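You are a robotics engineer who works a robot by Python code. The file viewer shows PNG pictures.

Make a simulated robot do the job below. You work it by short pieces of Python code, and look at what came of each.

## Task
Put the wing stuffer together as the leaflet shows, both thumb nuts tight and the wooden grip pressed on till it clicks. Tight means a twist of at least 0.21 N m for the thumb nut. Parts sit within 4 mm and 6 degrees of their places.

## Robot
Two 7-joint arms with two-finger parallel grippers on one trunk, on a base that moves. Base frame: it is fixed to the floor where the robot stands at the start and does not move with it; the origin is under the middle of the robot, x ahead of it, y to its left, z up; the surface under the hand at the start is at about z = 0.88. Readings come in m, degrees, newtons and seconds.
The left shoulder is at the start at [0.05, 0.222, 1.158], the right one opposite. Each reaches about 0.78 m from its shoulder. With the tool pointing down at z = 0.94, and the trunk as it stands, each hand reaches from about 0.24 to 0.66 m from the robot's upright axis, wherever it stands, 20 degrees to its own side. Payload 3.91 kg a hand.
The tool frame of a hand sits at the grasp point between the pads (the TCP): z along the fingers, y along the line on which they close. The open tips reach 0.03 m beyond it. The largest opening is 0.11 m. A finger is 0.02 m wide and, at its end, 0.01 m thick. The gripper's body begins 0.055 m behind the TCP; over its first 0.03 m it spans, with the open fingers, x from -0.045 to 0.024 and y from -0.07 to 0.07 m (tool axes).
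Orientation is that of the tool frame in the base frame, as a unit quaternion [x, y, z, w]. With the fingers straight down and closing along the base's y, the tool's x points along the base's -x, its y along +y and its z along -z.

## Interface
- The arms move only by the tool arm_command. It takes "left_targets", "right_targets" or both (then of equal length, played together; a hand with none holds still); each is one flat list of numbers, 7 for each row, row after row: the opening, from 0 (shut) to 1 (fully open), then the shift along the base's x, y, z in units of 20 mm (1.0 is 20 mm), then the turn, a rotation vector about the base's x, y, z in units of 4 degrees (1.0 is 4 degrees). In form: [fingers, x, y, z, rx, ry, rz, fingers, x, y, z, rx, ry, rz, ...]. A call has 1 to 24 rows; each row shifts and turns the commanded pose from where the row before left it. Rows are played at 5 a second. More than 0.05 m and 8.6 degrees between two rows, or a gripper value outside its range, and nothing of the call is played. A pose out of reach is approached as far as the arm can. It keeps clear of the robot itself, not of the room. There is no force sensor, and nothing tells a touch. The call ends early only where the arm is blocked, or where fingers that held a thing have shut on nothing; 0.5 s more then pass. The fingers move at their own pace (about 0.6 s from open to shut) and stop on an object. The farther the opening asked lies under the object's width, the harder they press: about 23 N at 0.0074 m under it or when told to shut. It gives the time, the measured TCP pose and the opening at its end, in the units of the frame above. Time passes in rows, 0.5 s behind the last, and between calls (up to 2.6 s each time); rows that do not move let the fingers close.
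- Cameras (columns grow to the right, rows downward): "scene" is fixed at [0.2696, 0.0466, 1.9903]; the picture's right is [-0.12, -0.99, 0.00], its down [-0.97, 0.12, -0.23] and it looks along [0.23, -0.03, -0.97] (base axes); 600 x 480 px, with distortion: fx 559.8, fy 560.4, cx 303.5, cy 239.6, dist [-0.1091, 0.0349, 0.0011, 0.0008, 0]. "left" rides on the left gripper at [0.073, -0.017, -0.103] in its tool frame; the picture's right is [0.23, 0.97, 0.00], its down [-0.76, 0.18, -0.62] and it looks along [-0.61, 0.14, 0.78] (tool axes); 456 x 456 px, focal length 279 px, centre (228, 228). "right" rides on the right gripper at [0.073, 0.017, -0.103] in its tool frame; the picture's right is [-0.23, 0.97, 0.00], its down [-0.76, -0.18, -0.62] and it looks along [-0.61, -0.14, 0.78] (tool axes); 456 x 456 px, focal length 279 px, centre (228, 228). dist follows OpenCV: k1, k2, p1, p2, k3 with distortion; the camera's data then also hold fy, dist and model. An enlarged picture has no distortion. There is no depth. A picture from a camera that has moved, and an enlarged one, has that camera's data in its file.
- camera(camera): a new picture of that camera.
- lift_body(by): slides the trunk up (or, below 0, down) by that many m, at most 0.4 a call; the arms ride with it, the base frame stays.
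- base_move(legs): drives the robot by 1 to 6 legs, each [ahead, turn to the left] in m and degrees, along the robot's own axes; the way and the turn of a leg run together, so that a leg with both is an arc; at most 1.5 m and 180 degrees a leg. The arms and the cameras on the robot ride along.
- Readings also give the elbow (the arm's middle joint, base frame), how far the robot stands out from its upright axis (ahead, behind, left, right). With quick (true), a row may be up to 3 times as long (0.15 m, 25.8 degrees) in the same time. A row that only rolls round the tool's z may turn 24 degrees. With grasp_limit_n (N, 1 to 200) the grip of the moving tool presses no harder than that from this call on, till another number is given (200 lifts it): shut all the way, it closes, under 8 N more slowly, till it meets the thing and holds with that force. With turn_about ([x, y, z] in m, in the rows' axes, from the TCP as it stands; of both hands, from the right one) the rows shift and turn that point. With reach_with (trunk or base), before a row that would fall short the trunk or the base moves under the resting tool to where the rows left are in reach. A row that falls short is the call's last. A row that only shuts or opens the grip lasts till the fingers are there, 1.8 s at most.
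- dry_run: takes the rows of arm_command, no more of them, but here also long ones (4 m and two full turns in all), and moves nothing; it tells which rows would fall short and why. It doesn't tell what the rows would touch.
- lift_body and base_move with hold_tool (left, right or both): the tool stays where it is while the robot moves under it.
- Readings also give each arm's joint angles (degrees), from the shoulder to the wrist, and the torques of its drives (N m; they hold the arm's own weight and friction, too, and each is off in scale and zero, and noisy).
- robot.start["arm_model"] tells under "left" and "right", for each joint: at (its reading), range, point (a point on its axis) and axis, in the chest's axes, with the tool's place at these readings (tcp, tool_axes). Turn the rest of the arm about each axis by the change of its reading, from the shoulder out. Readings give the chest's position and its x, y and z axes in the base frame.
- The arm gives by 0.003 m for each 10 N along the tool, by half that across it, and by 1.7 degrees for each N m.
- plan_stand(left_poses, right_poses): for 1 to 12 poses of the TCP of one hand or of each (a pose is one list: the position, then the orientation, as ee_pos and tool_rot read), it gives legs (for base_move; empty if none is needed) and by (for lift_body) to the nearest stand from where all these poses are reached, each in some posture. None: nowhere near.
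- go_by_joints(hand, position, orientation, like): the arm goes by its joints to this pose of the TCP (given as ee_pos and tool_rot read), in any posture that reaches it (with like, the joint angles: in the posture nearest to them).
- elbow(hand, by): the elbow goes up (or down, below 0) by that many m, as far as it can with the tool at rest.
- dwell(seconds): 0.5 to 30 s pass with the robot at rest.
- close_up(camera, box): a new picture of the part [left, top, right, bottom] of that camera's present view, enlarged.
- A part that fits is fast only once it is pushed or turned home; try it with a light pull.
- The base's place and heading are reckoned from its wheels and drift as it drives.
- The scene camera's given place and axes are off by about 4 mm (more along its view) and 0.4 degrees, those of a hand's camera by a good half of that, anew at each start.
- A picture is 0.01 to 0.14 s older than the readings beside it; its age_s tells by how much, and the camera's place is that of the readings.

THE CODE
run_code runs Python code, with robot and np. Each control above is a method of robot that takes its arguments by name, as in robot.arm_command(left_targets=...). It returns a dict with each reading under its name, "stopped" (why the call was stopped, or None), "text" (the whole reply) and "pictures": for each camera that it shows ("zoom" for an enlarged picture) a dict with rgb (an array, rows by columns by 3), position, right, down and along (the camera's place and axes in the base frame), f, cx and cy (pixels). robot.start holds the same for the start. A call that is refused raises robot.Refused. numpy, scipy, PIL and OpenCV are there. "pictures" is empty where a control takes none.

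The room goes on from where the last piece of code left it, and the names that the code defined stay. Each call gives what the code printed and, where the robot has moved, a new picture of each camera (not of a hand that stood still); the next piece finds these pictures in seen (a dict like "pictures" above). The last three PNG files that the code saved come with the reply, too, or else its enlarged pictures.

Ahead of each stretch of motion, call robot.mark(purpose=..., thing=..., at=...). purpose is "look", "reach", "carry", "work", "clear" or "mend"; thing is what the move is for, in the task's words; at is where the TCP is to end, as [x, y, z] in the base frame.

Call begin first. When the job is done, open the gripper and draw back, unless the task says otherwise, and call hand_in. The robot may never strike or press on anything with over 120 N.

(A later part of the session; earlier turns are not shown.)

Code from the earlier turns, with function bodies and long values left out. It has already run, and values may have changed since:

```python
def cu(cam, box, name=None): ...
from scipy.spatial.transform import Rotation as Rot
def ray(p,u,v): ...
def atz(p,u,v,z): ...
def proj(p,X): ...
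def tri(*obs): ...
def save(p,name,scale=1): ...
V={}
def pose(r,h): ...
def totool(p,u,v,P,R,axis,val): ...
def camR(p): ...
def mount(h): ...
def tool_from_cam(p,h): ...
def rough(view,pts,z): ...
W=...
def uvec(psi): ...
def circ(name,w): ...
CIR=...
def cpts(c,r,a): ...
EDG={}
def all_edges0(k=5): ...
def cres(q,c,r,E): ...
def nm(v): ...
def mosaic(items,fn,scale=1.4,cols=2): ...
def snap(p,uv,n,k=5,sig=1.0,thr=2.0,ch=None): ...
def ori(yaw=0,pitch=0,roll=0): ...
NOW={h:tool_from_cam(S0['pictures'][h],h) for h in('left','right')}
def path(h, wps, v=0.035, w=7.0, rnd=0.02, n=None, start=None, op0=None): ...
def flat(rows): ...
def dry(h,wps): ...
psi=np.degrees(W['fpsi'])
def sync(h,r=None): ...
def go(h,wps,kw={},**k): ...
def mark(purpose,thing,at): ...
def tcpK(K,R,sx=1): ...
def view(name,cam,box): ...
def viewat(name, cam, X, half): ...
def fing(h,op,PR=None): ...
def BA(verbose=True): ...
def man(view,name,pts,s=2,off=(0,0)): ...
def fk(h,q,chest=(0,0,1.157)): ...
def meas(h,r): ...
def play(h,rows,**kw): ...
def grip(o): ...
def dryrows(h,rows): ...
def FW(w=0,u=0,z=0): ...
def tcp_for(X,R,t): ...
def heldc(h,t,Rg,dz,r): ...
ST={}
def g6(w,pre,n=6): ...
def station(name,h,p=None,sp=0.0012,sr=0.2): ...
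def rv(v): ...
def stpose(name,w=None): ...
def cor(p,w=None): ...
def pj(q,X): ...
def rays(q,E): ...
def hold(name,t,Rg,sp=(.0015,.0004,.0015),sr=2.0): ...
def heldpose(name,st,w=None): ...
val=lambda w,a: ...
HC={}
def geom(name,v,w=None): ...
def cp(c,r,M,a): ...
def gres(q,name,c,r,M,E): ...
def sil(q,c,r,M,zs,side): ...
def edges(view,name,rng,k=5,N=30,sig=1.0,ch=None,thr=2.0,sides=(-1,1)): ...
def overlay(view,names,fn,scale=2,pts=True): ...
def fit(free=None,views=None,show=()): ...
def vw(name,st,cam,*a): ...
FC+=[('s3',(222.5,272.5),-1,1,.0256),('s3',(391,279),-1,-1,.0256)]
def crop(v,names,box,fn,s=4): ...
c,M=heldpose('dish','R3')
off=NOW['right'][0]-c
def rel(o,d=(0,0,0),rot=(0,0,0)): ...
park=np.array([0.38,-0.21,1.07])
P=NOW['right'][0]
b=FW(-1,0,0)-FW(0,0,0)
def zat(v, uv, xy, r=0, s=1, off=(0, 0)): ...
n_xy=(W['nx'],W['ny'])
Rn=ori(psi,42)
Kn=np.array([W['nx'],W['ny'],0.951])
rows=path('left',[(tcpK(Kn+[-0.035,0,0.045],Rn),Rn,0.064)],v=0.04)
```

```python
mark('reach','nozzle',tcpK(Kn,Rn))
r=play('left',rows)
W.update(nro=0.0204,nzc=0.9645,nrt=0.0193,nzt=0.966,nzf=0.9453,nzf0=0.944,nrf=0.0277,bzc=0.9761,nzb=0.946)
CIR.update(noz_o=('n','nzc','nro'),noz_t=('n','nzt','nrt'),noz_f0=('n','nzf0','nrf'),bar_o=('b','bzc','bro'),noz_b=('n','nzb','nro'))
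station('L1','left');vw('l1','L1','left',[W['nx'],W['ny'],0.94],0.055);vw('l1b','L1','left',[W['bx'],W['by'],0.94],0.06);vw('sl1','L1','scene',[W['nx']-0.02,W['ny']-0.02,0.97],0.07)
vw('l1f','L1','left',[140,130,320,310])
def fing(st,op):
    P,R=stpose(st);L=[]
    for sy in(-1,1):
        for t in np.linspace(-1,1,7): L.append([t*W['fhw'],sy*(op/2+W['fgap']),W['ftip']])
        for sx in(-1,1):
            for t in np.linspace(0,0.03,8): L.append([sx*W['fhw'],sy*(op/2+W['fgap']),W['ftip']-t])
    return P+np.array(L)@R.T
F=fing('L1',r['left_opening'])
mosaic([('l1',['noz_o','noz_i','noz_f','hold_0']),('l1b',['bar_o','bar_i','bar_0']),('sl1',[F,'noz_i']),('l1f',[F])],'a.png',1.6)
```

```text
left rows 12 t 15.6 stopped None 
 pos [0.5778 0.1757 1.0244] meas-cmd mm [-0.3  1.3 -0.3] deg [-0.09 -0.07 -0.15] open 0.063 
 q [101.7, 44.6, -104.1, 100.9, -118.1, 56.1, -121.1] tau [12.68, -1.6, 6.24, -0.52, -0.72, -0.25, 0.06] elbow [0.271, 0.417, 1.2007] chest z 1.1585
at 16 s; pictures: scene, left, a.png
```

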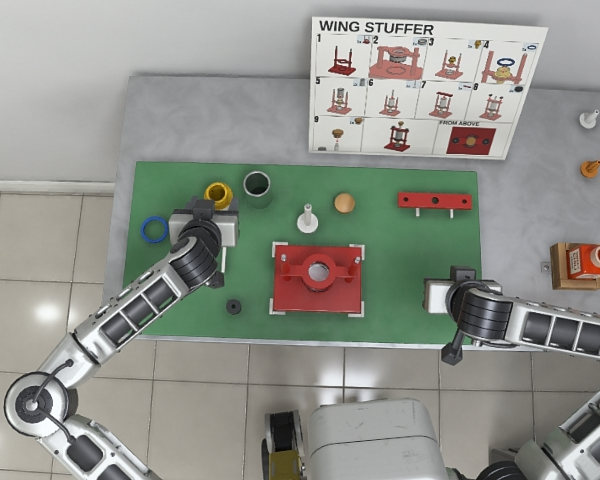

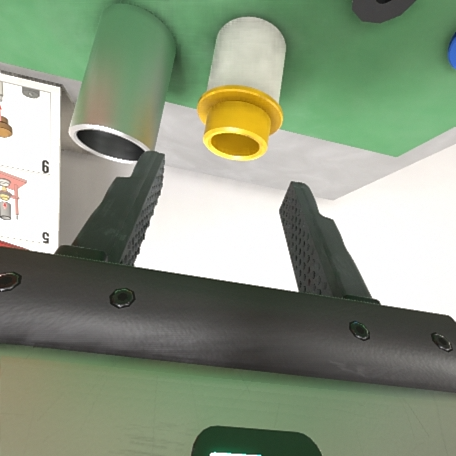

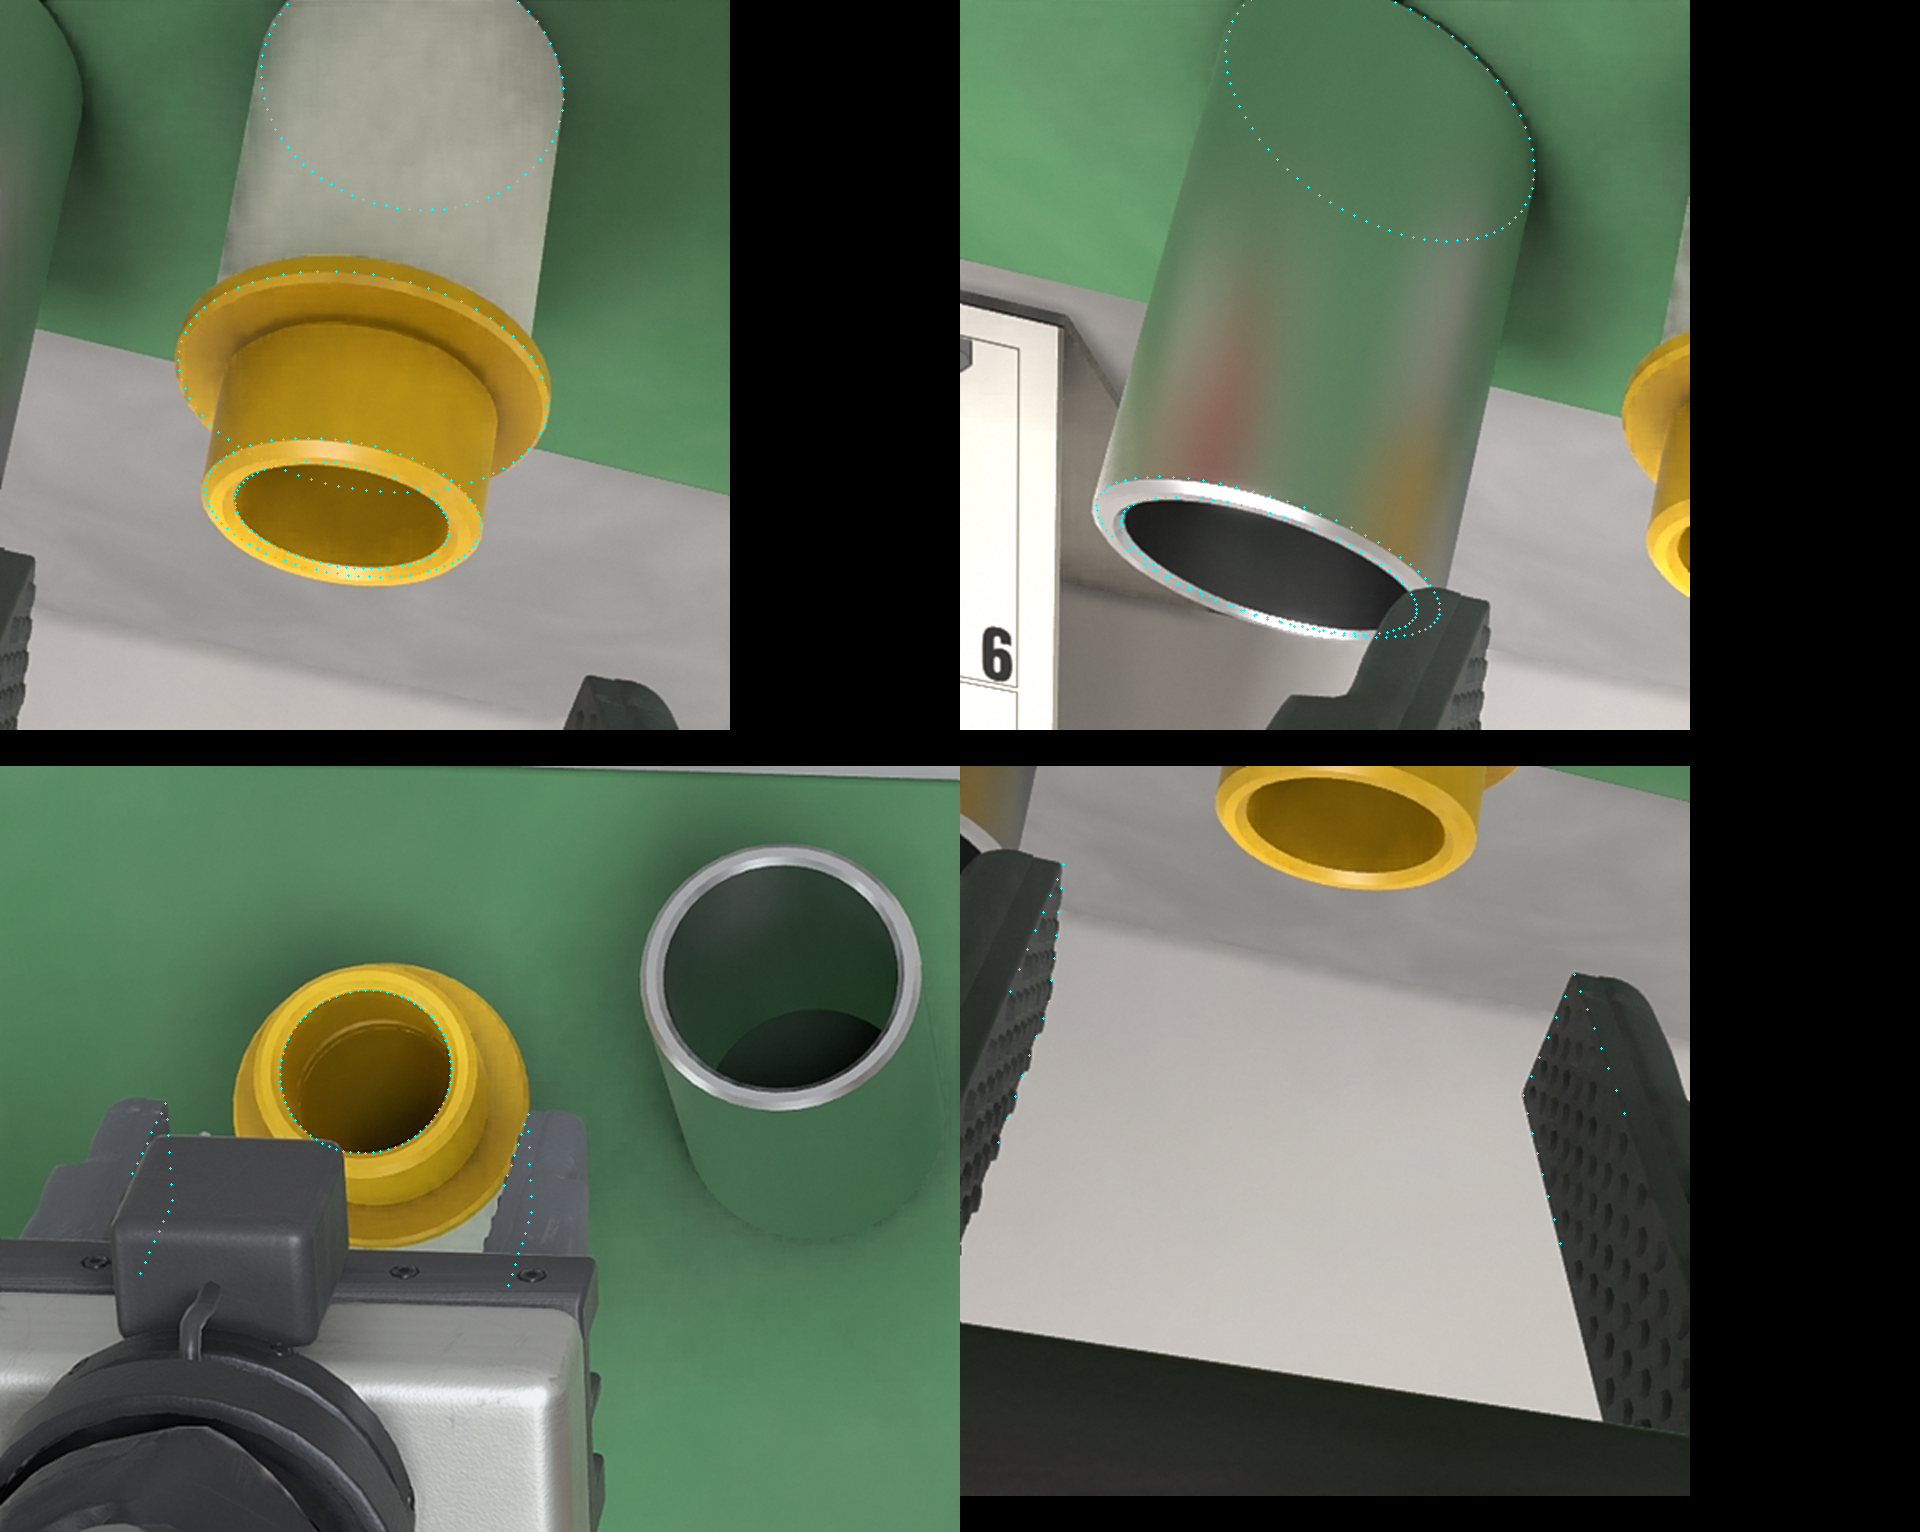

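```python
edges('l1','noz_i',(-80,80),4);edges('l1','noz_o',(105,255),4);edges('l1','noz_t',(-50,50),4);edges('l1','noz_f0',(110,250),5);edges('l1','|hold_0',(0.005,0.035),3);edges('l1','noz_f',(120,240),2)
edges('l1b','bar_i',(-70,30),4);edges('l1b','bar_o',(125,255),4)
edges('sl1','bar_o',(-90,90),3);edges('sl1','noz_f',[(-100,-30),(70,110)],3);edges('sl1','noz_o',[(-130,-40)],2)
FC+=[('l1f',((1062-960)/1.6,(864-766)/1.6),1,-1,.0315),('l1f',((1574-960)/1.6,(973-766)/1.6),1,1,.0315),('l1f',((1522-960)/1.6,(1096-766)/1.6),-1,1,.0315),('sl1',(165/1.6,(1100-766)/1.6),-1,1,.0315),('sl1',(530/1.6,(1110-766)/1.6),-1,-1,.0315)]
fit(None,None,['nx','ny','nz','nzc','nzt','nro','nzf','nzf0','nrf','bx','by','bz','bzc','bro','bri','ftip','fx','fy','zs','zm'])
def off(st): return NOW[ST[st][0]][0]-stpose(st)[0]   # commanded minus true, at the present station
oL=off('L1');print(oL)
Kn=np.array([W['nx'],W['ny'],W['nzf']+0.0045])
r=go('left',[(tcpK(Kn+[-0.004,0,0.015],Rn)+oL,Rn,0.058),(tcpK(Kn,Rn)+oL,Rn,0.058)],v=0.018)
station('L2','left');vw('l2','L2','left',[W['nx'],W['ny'],0.95],0.045)
def inherit(a,b):
    for i in range(6): W['st_%s_%d'%(a,i)]=W['st_%s_%d'%(b,i)]
inherit('L2','L1')
for k in(8,3):
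    edges('l2','noz_o',(105,255),k);edges('l2','noz_t',(-50,50),k);edges('l2','noz_f0',(110,250),k);edges('l2','|hold_0',(0.025,0.04),k);fit(['st_L2_*'],['L2'],None if k>3 else ())
P,R=stpose('L2');print('corner - wanted',P+R@[0.0097,0,W['ftip']]-Kn)
overlay('l2',['noz_o','noz_f0',fing('L2',r['left_opening'])],'a.png')
```

```text
zm=0.8940(1.2) fx=0.4463(0.8) fy=-0.0017(0.6) zs=0.9855(1.1) nx=0.6256(1.0) ny=0.1724(0.8) nz=0.9655(1.0) nro=0.0208(0.1) nzf=0.9462(1.1) nrf=0.0279(0.1) bx=0.6302(1.0) by=0.0933(0.7) bz=0.9769(1.0) bro=0.0258(0.1) bri=0.0220(0.1) ftip=0.0300(1.1) nzc=0.9654(1.0) nzt=0.9672(1.2) nzf0=0.9438(1.1) bzc=0.9769(1.0)
cal_left [ 0.8 -1.7  5.4] [0.04 0.   0.02] sd [0.4 0.8 0.9]
cal_right [ 0.7 -2.1  0.6] [-0.03 -0.1   0.25] sd [0.4 0.7 0.8]
cal_scene [-2.4  0.7  0.3] [0.17 0.05 0.05] sd [0.8 0.9 2.2]
h_dish [12.6 -0.3 35.1] [-0.07 -0.09 -0.  ] sd [0.3 0.2 1.1]
st_L0_ [ 0.1  0.5 -0.8] [-0.02  0.1  -0.02] sd [0.8 0.8 0.9]
st_L1_ [ 0.3 -0.1  0.2] [ 0.05 -0.1   0.09] sd [0.9 0.8 0.7]
st_R0_ [-0.5  0.1 -0.7] [0.07 0.03 0.01] sd [0.8 0.7 0.7]
st_R1_ [0.3 0.2 0.2] [ 0.09  0.07 -0.05] sd [0.8 0.7 0.6]
st_R2_ [ 1.3 -0.   0.9] [-0.22 -0.06 -0.19] sd [1.  0.7 0.7]
st_R3_ [-2.2 -1.1  0.2] [ 0.12 -0.17  0.11] sd [0.7 0.6 0.7]
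st_R4_ [-0. -0.  0.] [ 0. -0.  0.] sd [1.2 1.2 1.2]
{('l_frame', 'shelf_i'): 1.1, ('r1_k', 'knob0'): 1.9, ('r2', 'dish_o'): 2.1, ('r2', 'dish_0'): 1.7, ('r3', 'postL0'): 1.1, ('l1', 'noz_f0'): 1.2, ('fc', 's1', 9): 1.0}
[ 0.0005 -0.001   0.0002]
left rows 5 t 17.0 stopped None 
 pos [0.6131 0.1747 0.9806] meas-cmd mm [-0.3  1.3  1. ] deg [-0.02 -0.11 -0.15] open 0.0602 
 q [95.7, 39.7, -105.1, 90.6, -120.6, 49.9, -122.9] tau [14.06, -1.66, 5.95, -0.86, -0.68, -0.4, 0.02] elbow [0.2917, 0.3987, 1.1768] chest z 1.1585

st_L2_ [-0.6  0.3  0.7] [-0.04 -0.49  0.  ] sd [0.2 0.1 0.1]
{}
corner - wanted [-0.0004  0.0001  0.0019]
at 17 s; pictures: scene, left, a.png
```

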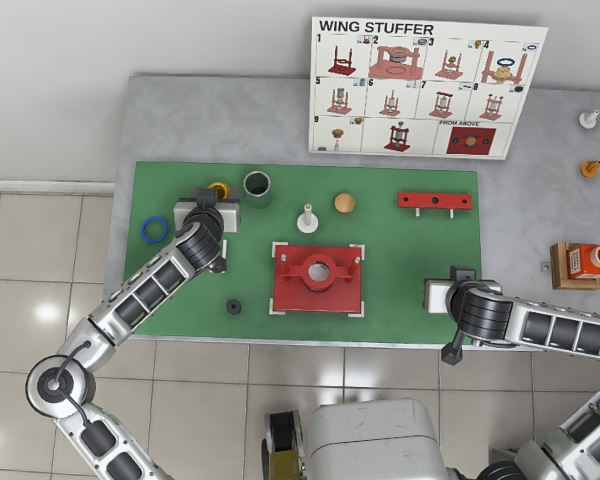

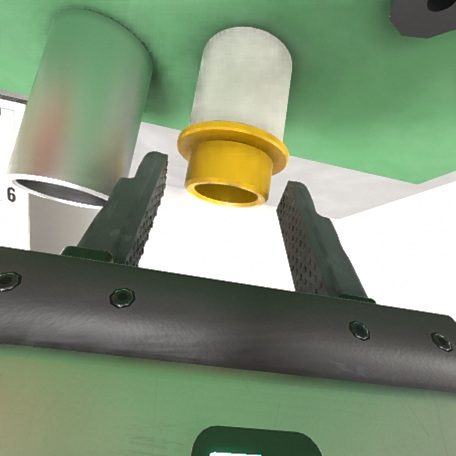

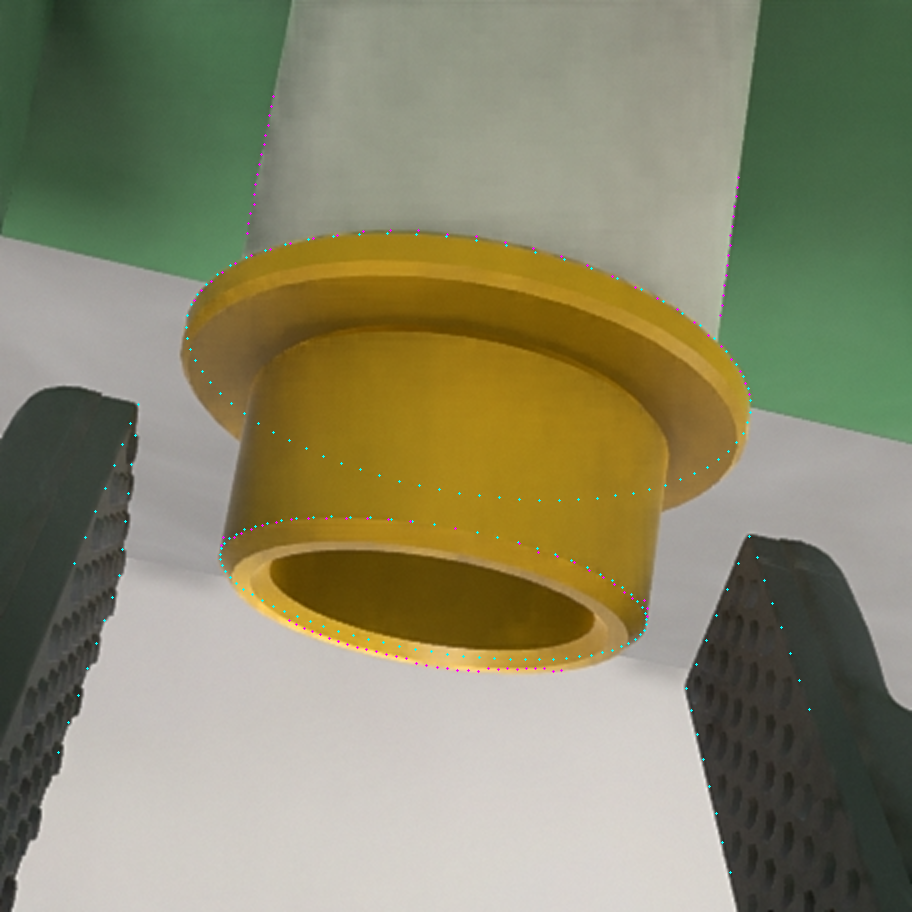

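```python
r=play('left',grip(0.03))
assert 0.037<r['left_opening']<0.044
P,R=stpose('L2');N0=np.array([W['nx'],W['ny'],W['nzf0']]);noz_t=R.T@(N0-P);oN=NOW['left'][0]-N0
mark('carry','nozzle',FW(0,0,0.987)+oN)
rows=path('left',[(N0+oN+[0,0,0.075],None,None),(FW(-0.05,0.135,1.05)+oN,None,None),(FW(-0.06,0.01,1.05)+oN,None,None),(FW(0,0,1.047)+oN,None,None)],v=0.028,rnd=0.022)
dryrows('left',rows)
r=play('left',rows)
station('L3','left');vw('l3','L3','left',FW(0,0,1.02),0.075);vw('sl3','L3','scene',FW(-0.005,0,1.05),0.06)
hold('noz',noz_t*[1,0,1],Rn)
z0=W['nzf0']
HC.update(Hnf0=('noz',0.,'nrf'),Hno=('noz',W['nzc']-z0,'nro'),Hnt=('noz',W['nzt']-z0,'nrt'),Hni=('noz',W['nz']-z0,'nri'),Hnf=('noz',W['nzf']-z0,'nrf'))
overlay('l3',['Hnf0','Hno','shelf_i','shelf_o'],'a.png',2.5);overlay('sl3',['Hni','Hnf','shelf_o','studL','studR'],'b.png')
```

```text
left rows 1 t 17.5 stopped None 
 pos [0.6132 0.1736 0.9801] meas-cmd mm [-0.2  0.2  0.4] deg [-0.04 -0.11 -0.11] open 0.0406 
 q [95.7, 39.5, -105.1, 90.6, -120.7, 50.0, -122.8] tau [14.35, -0.93, 6.19, -0.77, -0.59, -0.32, 0.03] elbow [0.2917, 0.3987, 1.1768] chest z 1.1585
dry: every row is in reach
left rows 19 t 21.7 stopped None 
 pos [0.4346 0.0001 1.083 ] meas-cmd mm [0.5 0.7 0.1] deg [ 0.05  0.02 -0.21] open 0.0406 
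 q [112.3, 20.2, -97.4, 118.3, -113.8, 80.6, -86.6] tau [10.95, 0.09, 5.4, -2.31, -1.0, -0.02, -0.03] elbow [0.3194, 0.3043, 1.2641] chest z 1.1582
at 22 s; pictures: scene, left, a.png, b.png
```

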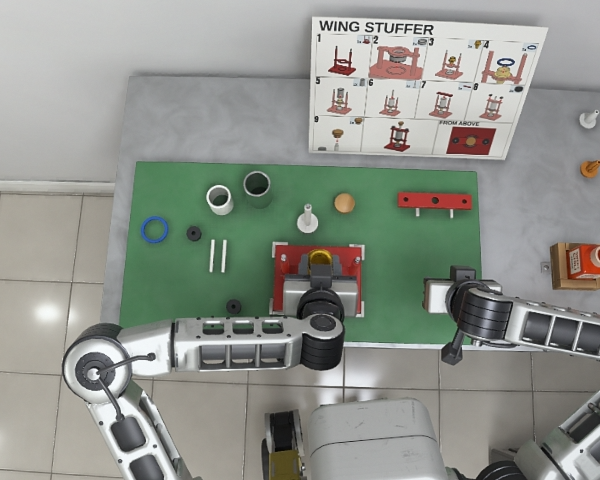

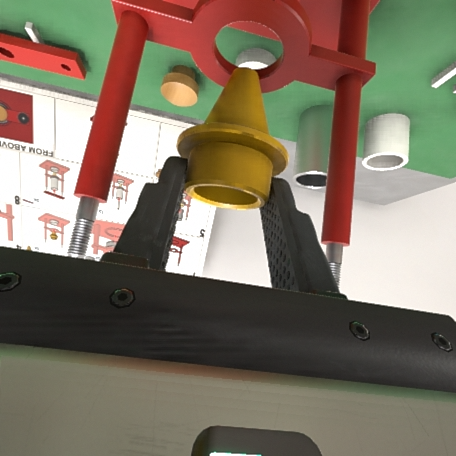

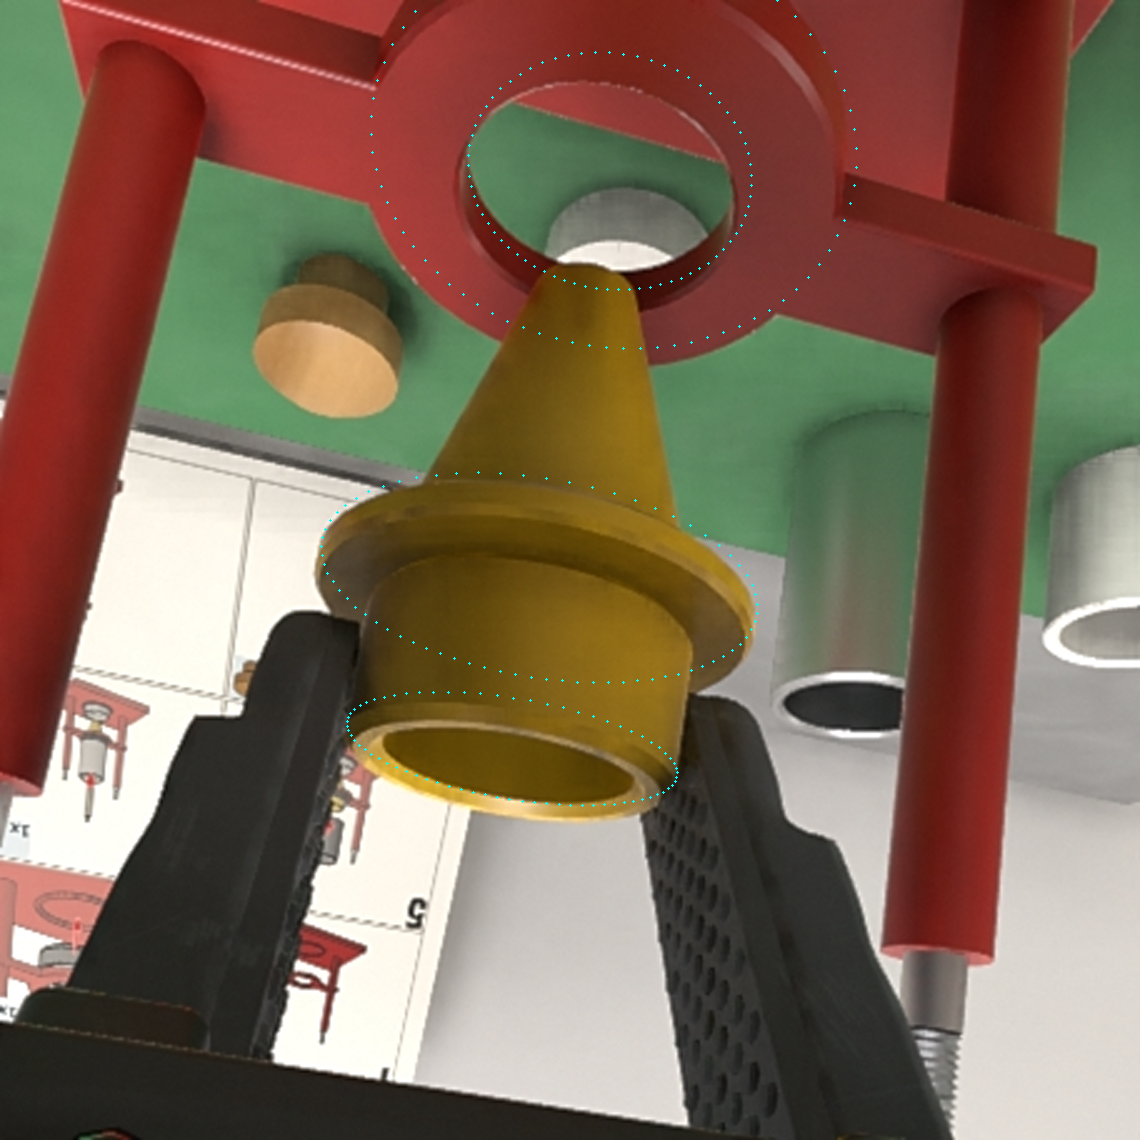

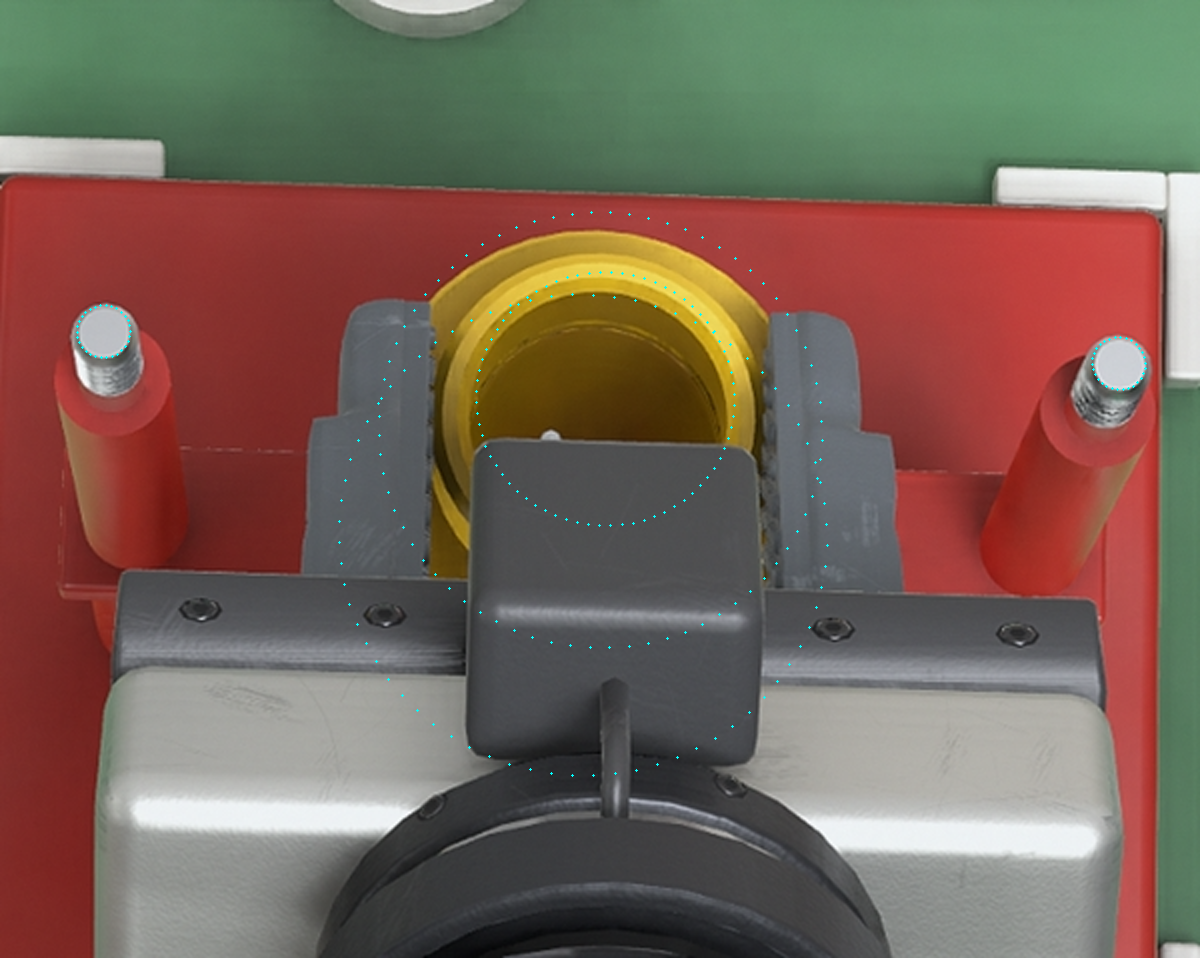

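```python
W.update(zst=W['zs']+0.001,rs_it=0.0203,rs_ot=0.0317,zp=1.082)
CIR.update(shelf_it=('f','zst','rs_it'),shelf_ot=('f','zst','rs_ot'),postLs=('fL','zst','rp'),postRs=('fR','zst','rp'))
man('l3','shelf_ot',[(400,260),(450,308),(500,338),(660,363),(720,350),(770,320)],2.5)
man('l3','shelf_it',[(500,107),(580,81),(650,91),(710,135)],2.5)
man('l3','postRs',[(105,55),(140,40),(180,55),(203,90)],2.5);man('l3','postLs',[(950,310),(985,290),(1020,290)],2.5)
man('l3','|postL',[(937,355),(912,620),(884,940),(1039,350),(1021,600),(994,950)],2.5);man('l3','|postR',[(85,100),(10,390),(196,160),(132,420),(43,780)],2.5)
man('l3','Hnf0',[(350,515),(420,487),(500,480),(600,492),(680,524),(740,573)],2.5);man('l3','Hnt',[(420,797),(500,816),(580,821),(640,810)],2.5)
man('sl3','Hni',[(472,410),(500,338),(545,303),(600,292),(660,305),(705,345),(727,410)]);man('sl3','Hnf',[(440,295),(510,249),(600,231),(690,250),(760,305)])
fit(['st_L3_*','h_noz*'],['L3'],None)
for k in (4,3):
    edges('l3','shelf_ot',[(-55,-20),(15,45)],k);edges('l3','shelf_it',(135,225),k,14);edges('l3','|postL',(-0.085,-0.003),k,40);edges('l3','|postR',(-0.085,-0.003),k,40)
    edges('l3','postRs',(110,250),k,12);edges('l3','postLs',(110,250),k,12);edges('l3','knob',(0,350),k,20)
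    edges('l3','Hnf0',(110,250),k);edges('l3','Hnt',(-50,50),k);edges('l3','Hni',(-70,70),k);edges('sl3','Hni',(-85,85),k);edges('sl3','Hnf',(-45,45),k)
    fit(['st_L3_*','h_noz*','zst','rs_it','rs_ot','rp'],['L3'],None)
man('l3','postL',[(890,946),(930,947),(960,951),(990,958)],2.5)
FC+=[('sl3',(215,151),-1,1,.0203),('sl3',(384.5,156.5),-1,-1,.0203)]
fit(None,None,['fx','fy','zs','zst','zp','rp','rs_i','rs_it','rs_ot','zt','fa','ftip','zm','nzf0','fpsi'])
c,M=heldpose('noz','L3');print(c,M[:,2],FW(0,0,W['zst']))
mosaic([nm('l3'),nm('sl3')],'a.png',1.8)
```

```text
zm=0.8938(1.0) fx=0.4467(0.7) fy=-0.0019(0.5) fpsi=-0.1576(1.8) fa=0.0601(0.1) zs=0.9854(0.9) rs_i=0.0194(0.1) zp=1.0784(1.0) rp=0.0068(0.0) zt=1.1085(0.9) ftip=0.0301(0.9) nzf0=0.9437(0.9) zst=0.9854(0.9) rs_it=0.0198(0.1) rs_ot=0.0325(0.2)
cal_left [ 0.9 -1.7  5.5] [ 0.06 -0.01  0.01] sd [0.4 0.6 0.7]
cal_right [ 0.7 -2.1  0.6] [-0.02 -0.11  0.26] sd [0.4 0.7 0.7]
cal_scene [-2.4  0.1 -0.5] [0.16 0.05 0.08] sd [0.8 0.8 2. ]
h_dish [12.6 -0.3 35.2] [-0.07 -0.1  -0.  ] sd [0.3 0.2 0.9]
h_noz [14.5 -0.1 36. ] [ 0.09 -0.23  0.  ] sd [0.1 0.1 0.9]
st_L0_ [ 0.3  0.4 -0.6] [-0.    0.09 -0.04] sd [0.8 0.7 0.8]
st_L1_ [ 1.  -0.2  0.3] [0.07 0.06 0.07] sd [0.8 0.7 0.6]
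st_L2_ [-0.3  0.1  0.8] [-0.04 -0.45  0.  ] sd [0.8 0.7 0.6]
st_L3_ [-1.6  1.2 -2.4] [-0.01  0.06  0.05] sd [0.6 0.5 0.7]
st_R0_ [-0.3 -0.1 -0.6] [0.07 0.02 0.  ] sd [0.7 0.7 0.7]
st_R1_ [ 0.5 -0.1  0.2] [ 0.08  0.07 -0.06] sd [0.8 0.6 0.6]
st_R2_ [ 1.5 -0.3  0.9] [-0.21 -0.06 -0.21] sd [1.  0.7 0.7]
st_R3_ [-1.8 -1.2  0.2] [ 0.12 -0.17  0.1 ] sd [0.7 0.5 0.6]
st_R4_ [-0. -0.  0.] [ 0. -0.  0.] sd [1.2 1.2 1.2]
{('l_frame', 'shelf_i'): 1.1, ('r1_k', 'knob0'): 1.9, ('r2', 'dish_o'): 2.1, ('r2', 'dish_0'): 1.8, ('r3', 'postL0'): 1.1, ('l1', 'noz_f0'): 1.1, ('l3', 'postL'): 3.1, ('fc', 's1', 9): 1.0}
[ 0.4467 -0.0015  1.0442] [-0.0031 -0.0037  1.    ] [ 0.4467 -0.0019  0.9854]
at 22 s; pictures: none, as the robot has not moved
```

```python
mosaic([nm('l3'),nm('sl3')],'m1.png',1.6)
import time
```

```text
at 22 s; pictures: m1.png
```

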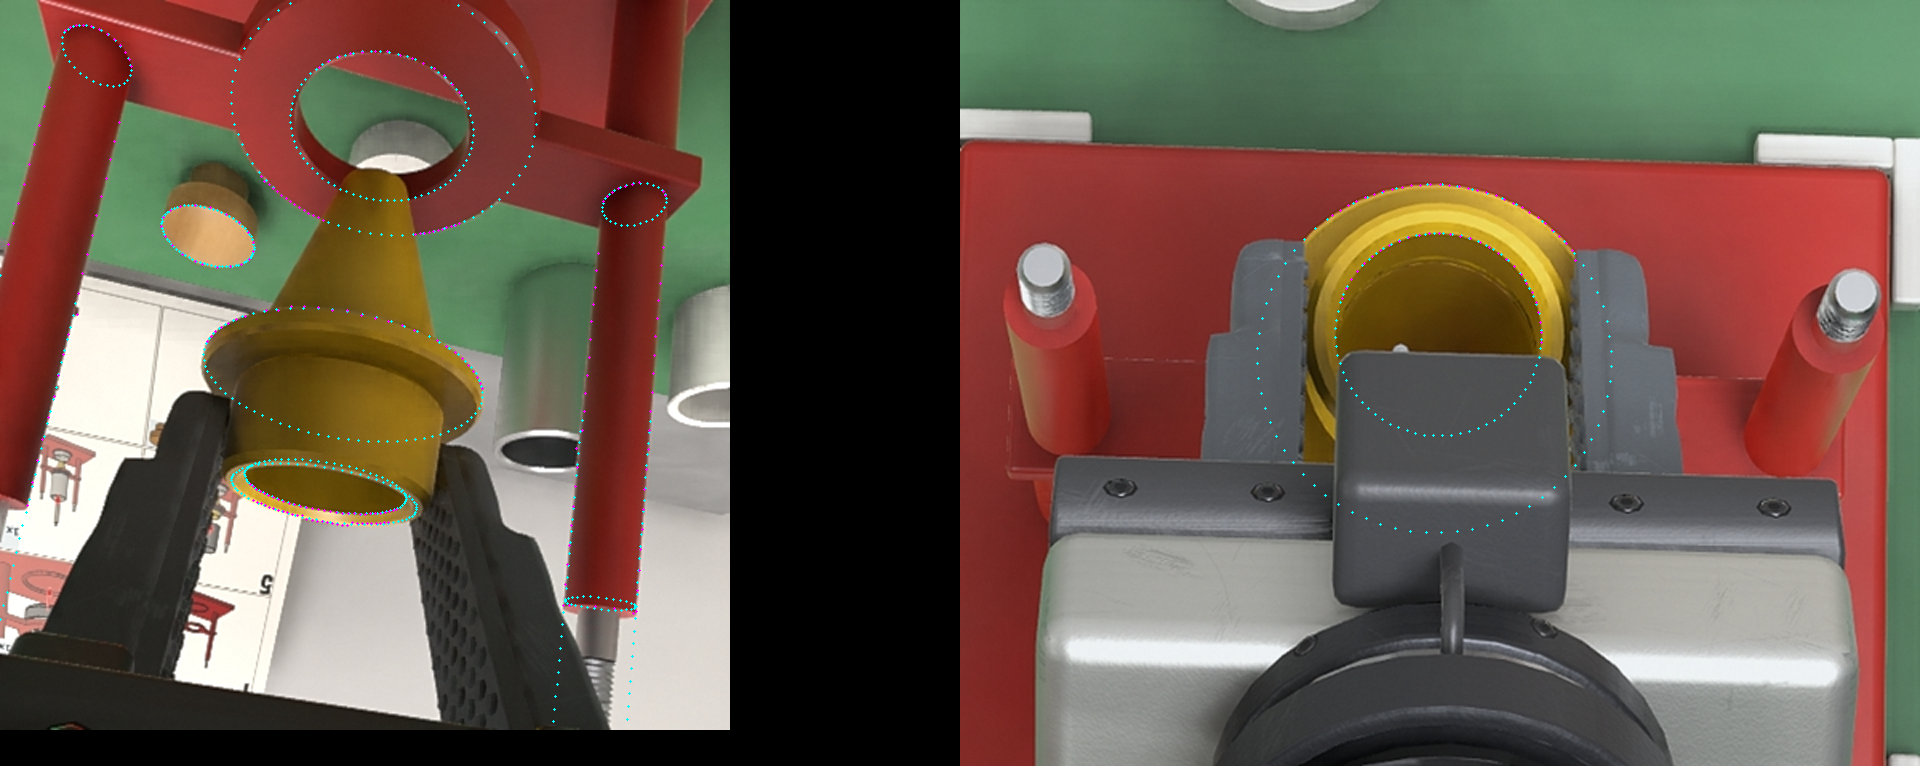

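```python
EDG.pop(('l3','postL'))
c,M=heldpose('noz','L3');o=NOW['left'][0]-c
r=go('left',[(FW(0,0,0.9872)+o,None,None)],v=0.012)
station('L4','left');vw('l4','L4','left',FW(0,0,0.985),0.07);vw('sl4','L4','scene',FW(-0.005,0,1.0),0.06);inherit('L4','L3')
for k in (8,3):
    edges('l4','|postL',(-0.088,-0.06),k,20);edges('l4','|postR',(-0.088,-0.06),k,20);edges('l4','postRs',(110,250),k,12);edges('l4','postLs',(110,250),k,12)
    edges('sl4','Hni',(-85,85),k);edges('sl4','Hnf',(-45,45),k)
    fit(['st_L4_*'],['L4'],None if k>3 else ())
print(heldpose('noz','L4')[0])
mosaic([('l4',['Hnf0','Hno','shelf_o']),nm('sl4')],'m2.png',2)
```

```text
left rows 7 t 23.4 stopped None 
 pos [ 0.434  -0.0008  1.026 ] meas-cmd mm [0.  0.3 0.2] deg [-0.02 -0.03 -0.13] open 0.0406 
 q [106.4, 18.6, -103.2, 119.7, -123.1, 78.8, -81.0] tau [11.3, -0.54, 5.46, -1.43, -0.97, 0.06, 0.05] elbow [0.3255, 0.3005, 1.2325] chest z 1.1582

st_L4_ [-0.5 -0.4 -1.7] [-0.   -0.02 -0.04] sd [0.1 0.1 0.1]
{}
[ 0.4467 -0.0031  0.9882]
at 23 s; pictures: scene, left
```

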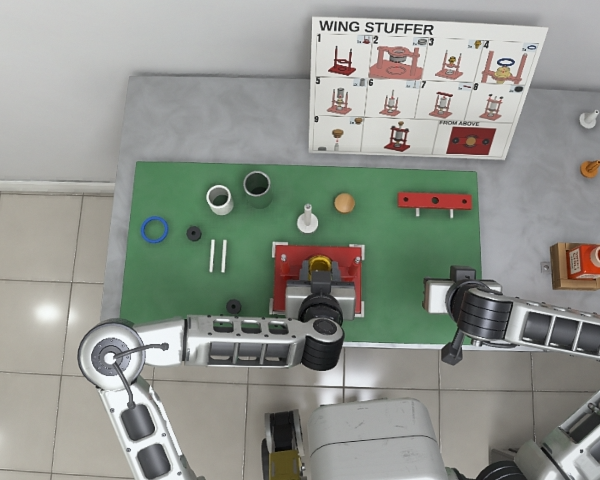

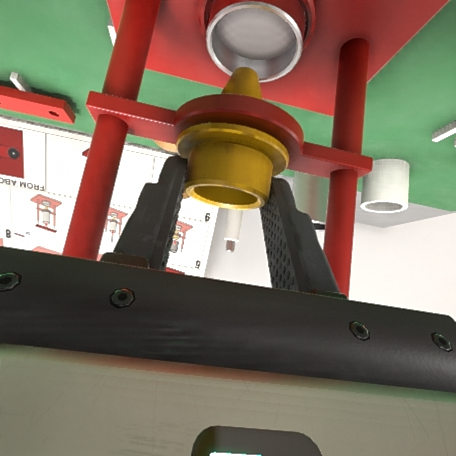

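View /workdir/runs/start0/m2.png

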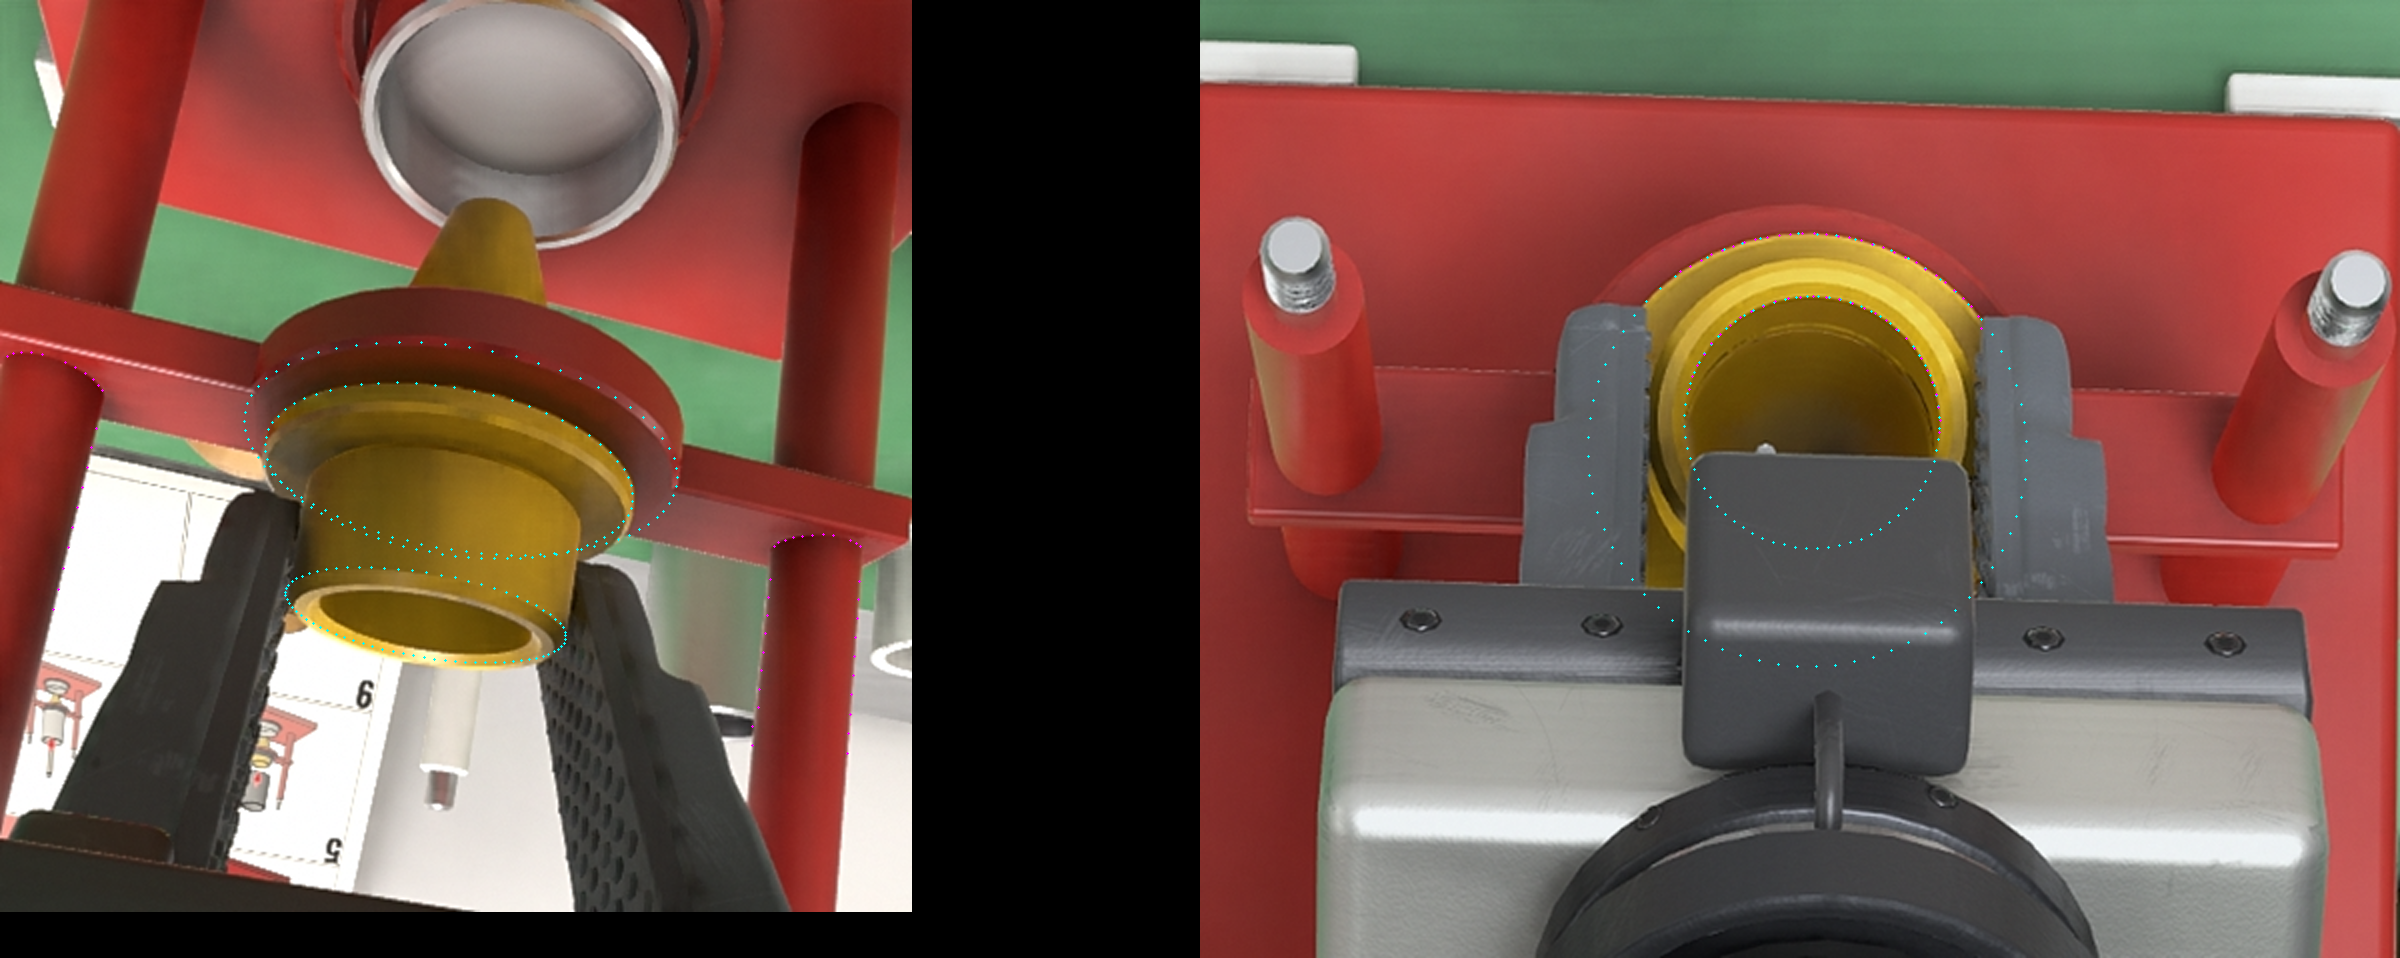

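```python
r=play('left',[rel(0.03,(0,0.0013,-0.0003)),rel(0.03,(0,0,-0.0013))])
station('L5','left');vw('l5','L5','left',FW(0,0,0.985),0.07);vw('sl5','L5','scene',FW(-0.005,0,1.0),0.06);inherit('L5','L4')
for k in (8,3):
    edges('l5','|postL',(-0.088,-0.06),k,20);edges('l5','|postR',(-0.088,-0.06),k,20);edges('l5','postRs',(110,250),k,12);edges('l5','postLs',(110,250),k,12)
    edges('sl5','Hni',(-85,85),k);edges('sl5','Hnf',(-45,45),k)
    fit(['st_L5_*'],['L5'],None if k>3 else ())
print(heldpose('noz','L5')[0])
overlay('l5',['Hnf0','Hno','shelf_o'],'m3.png',2);time.sleep(1)
```

```text
left rows 2 t 24.3 stopped None 
 pos [0.4334 0.0002 1.0241] meas-cmd mm [-0.6 -0.1 -0.1] deg [-0.12 -0.1  -0.14] open 0.0406 
 q [106.3, 18.8, -103.3, 119.9, -123.3, 78.7, -80.9] tau [11.92, 0.06, 5.33, -1.13, -0.67, 0.1, 0.0] elbow [0.3298, 0.2981, 1.2336] chest z 1.1582

st_L5_ [ 0.7  0.3 -1.4] [-0.54  0.1   0.  ] sd [0.1 0.1 0.1]
{('l5', 'postRs'): 2.1}
[ 0.4468 -0.0023  0.987 ]
at 24 s; pictures: scene, m3.png
```

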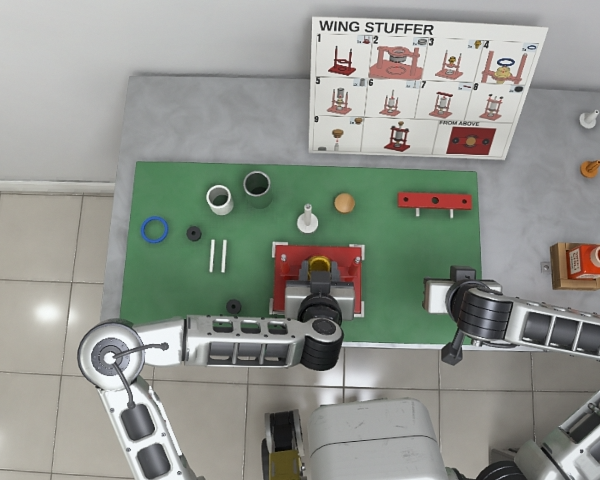

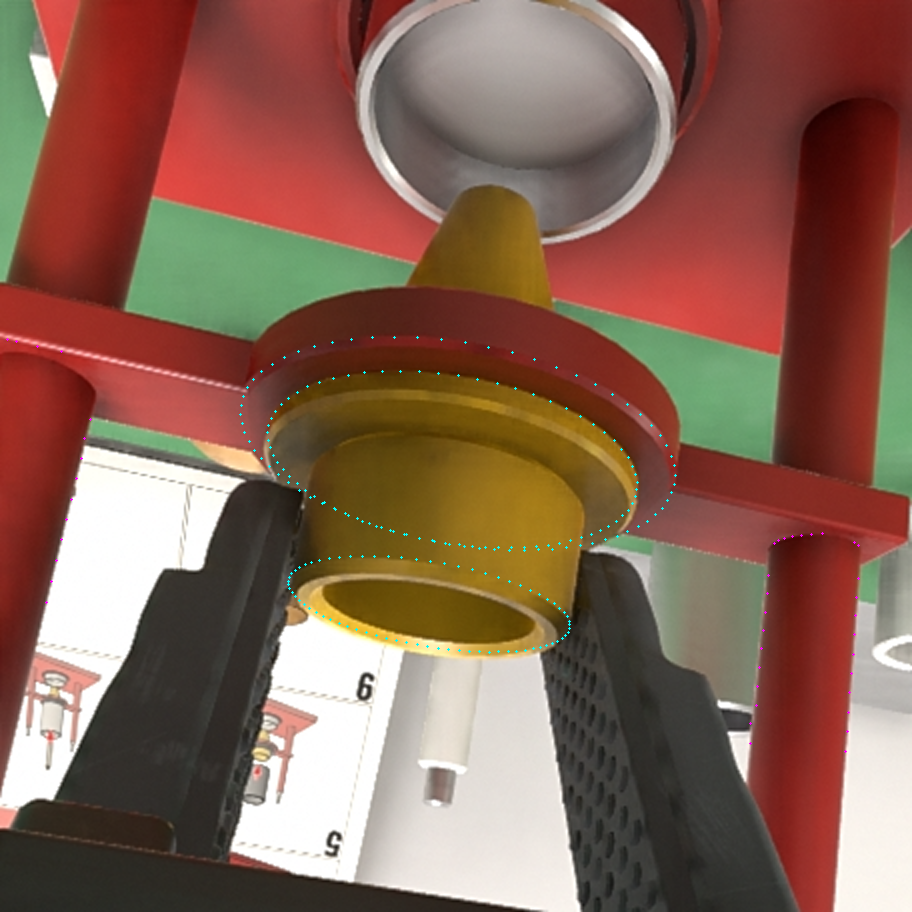

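```python
EDG.pop(('l5','postRs'))
def boxes(h,op):
    s=-1 if h=='left' else 1;o=op/2
    B={'f+':([-.01,o,-.055],[.01,o+.014,.03]),'f-':([-.01,-o-.014,-.055],[.01,-o,.03]),'body':([-.024,-max(.058,o+.015),-.125],[.024,max(.058,o+.015),-.055]),'motor':([-.046,-.018,-.095],[-.02,.018,-.053]),
       'cam':([.064,min(0,s*.034),-.132],[.102,max(0,s*.034),-.092]),'mount':([.02,min(0,s*.022),-.14],[.08,max(0,s*.022),-.115]),'wrist':([-.045,-.045,-.23],[.045,.045,-.125])}
    return B
OBS={}
def setobs():
    OBS.update(postL=(FW(0,.06)[:2],.9,1.08,.007),postR=(FW(0,-.06)[:2],.9,1.08,.007),studL=(FW(0,.06)[:2],1.08,1.1085,.004),studR=(FW(0,-.06)[:2],1.08,1.1085,.004),
      barrel=((W['bx'],W['by']),.89,.978,.026),holder=((W['nx'],W['ny']),.89,.943,.024),rod=((W['px'],W['py']),.89,1.029,.0065),nutA=((W['ax'],W['ay']),.89,.909,.016),nutB=((W['ex'],W['ey']),.89,.909,.016),knob=((W['kx'],W['ky']),.89,.925,.02),collar=(FW()[:2],.98,1.01,.021))
setobs()
def clear(h,rows,skip=(),extra={},op=None,start=None):
    P,R=start or NOW[h];best={};pts={}
    for k,(xy,z0,z1,r) in OBS.items():
        if k in skip: continue
        a=np.radians(np.arange(0,360,20));pts[k]=np.array([[xy[0]+r*np.cos(t),xy[1]+r*np.sin(t),z] for z in np.linspace(z0,z1,int((z1-z0)/.005)+2) for t in a])
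    for i,x in enumerate(rows):
        for j in range(4):
            P=P+x[1:4]*.005;R=Rot.from_rotvec(np.radians(x[4:7]))*R
            for k,X in pts.items():
                T=R.inv().apply(X-P)
                for b,(lo,hi) in {**boxes(h,op or x[0]*.11),**extra}.items():
                    d=np.linalg.norm(np.maximum(0,np.maximum(lo-T,T-hi)),axis=1).min()
                    if d<best.get(k,(9,))[0]: best[k]=(d,b,i)
    print('clearance mm:',{k:(round(float(d)*1e3),b,i) for k,(d,b,i) in best.items() if d<0.04})
Rg=ori(psi+93,0)
P=NOW['left'][0];b=FW(-1,0,0)-FW(0,0,0);ul=FW(0,1,0)-FW(0,0,0)
G=np.array([W['gx'],W['gy'],0.8935+0.03])
rows=np.vstack([grip(0.056),path('left',[(P+b*0.04+[0,0,0.04],None,None),(P+b*0.045+ul*0.13+[0,0,0.045],ori(psi+25,28),0.064),(G+[0,0,0.04],Rg,0.072)],op0=0.056/0.11,v=0.035,w=7.8)])
print(len(rows));clear('left',rows);dryrows('left',rows)
```

```text
18
clearance mm: {'postL': (11, 'f+', 2), 'postR': (11, 'f-', 0), 'studL': (28, 'body', 0), 'studR': (28, 'body', 0), 'collar': (7, 'f-', 1)}
dry: every row is in reach
at 24 s; pictures: scene
```

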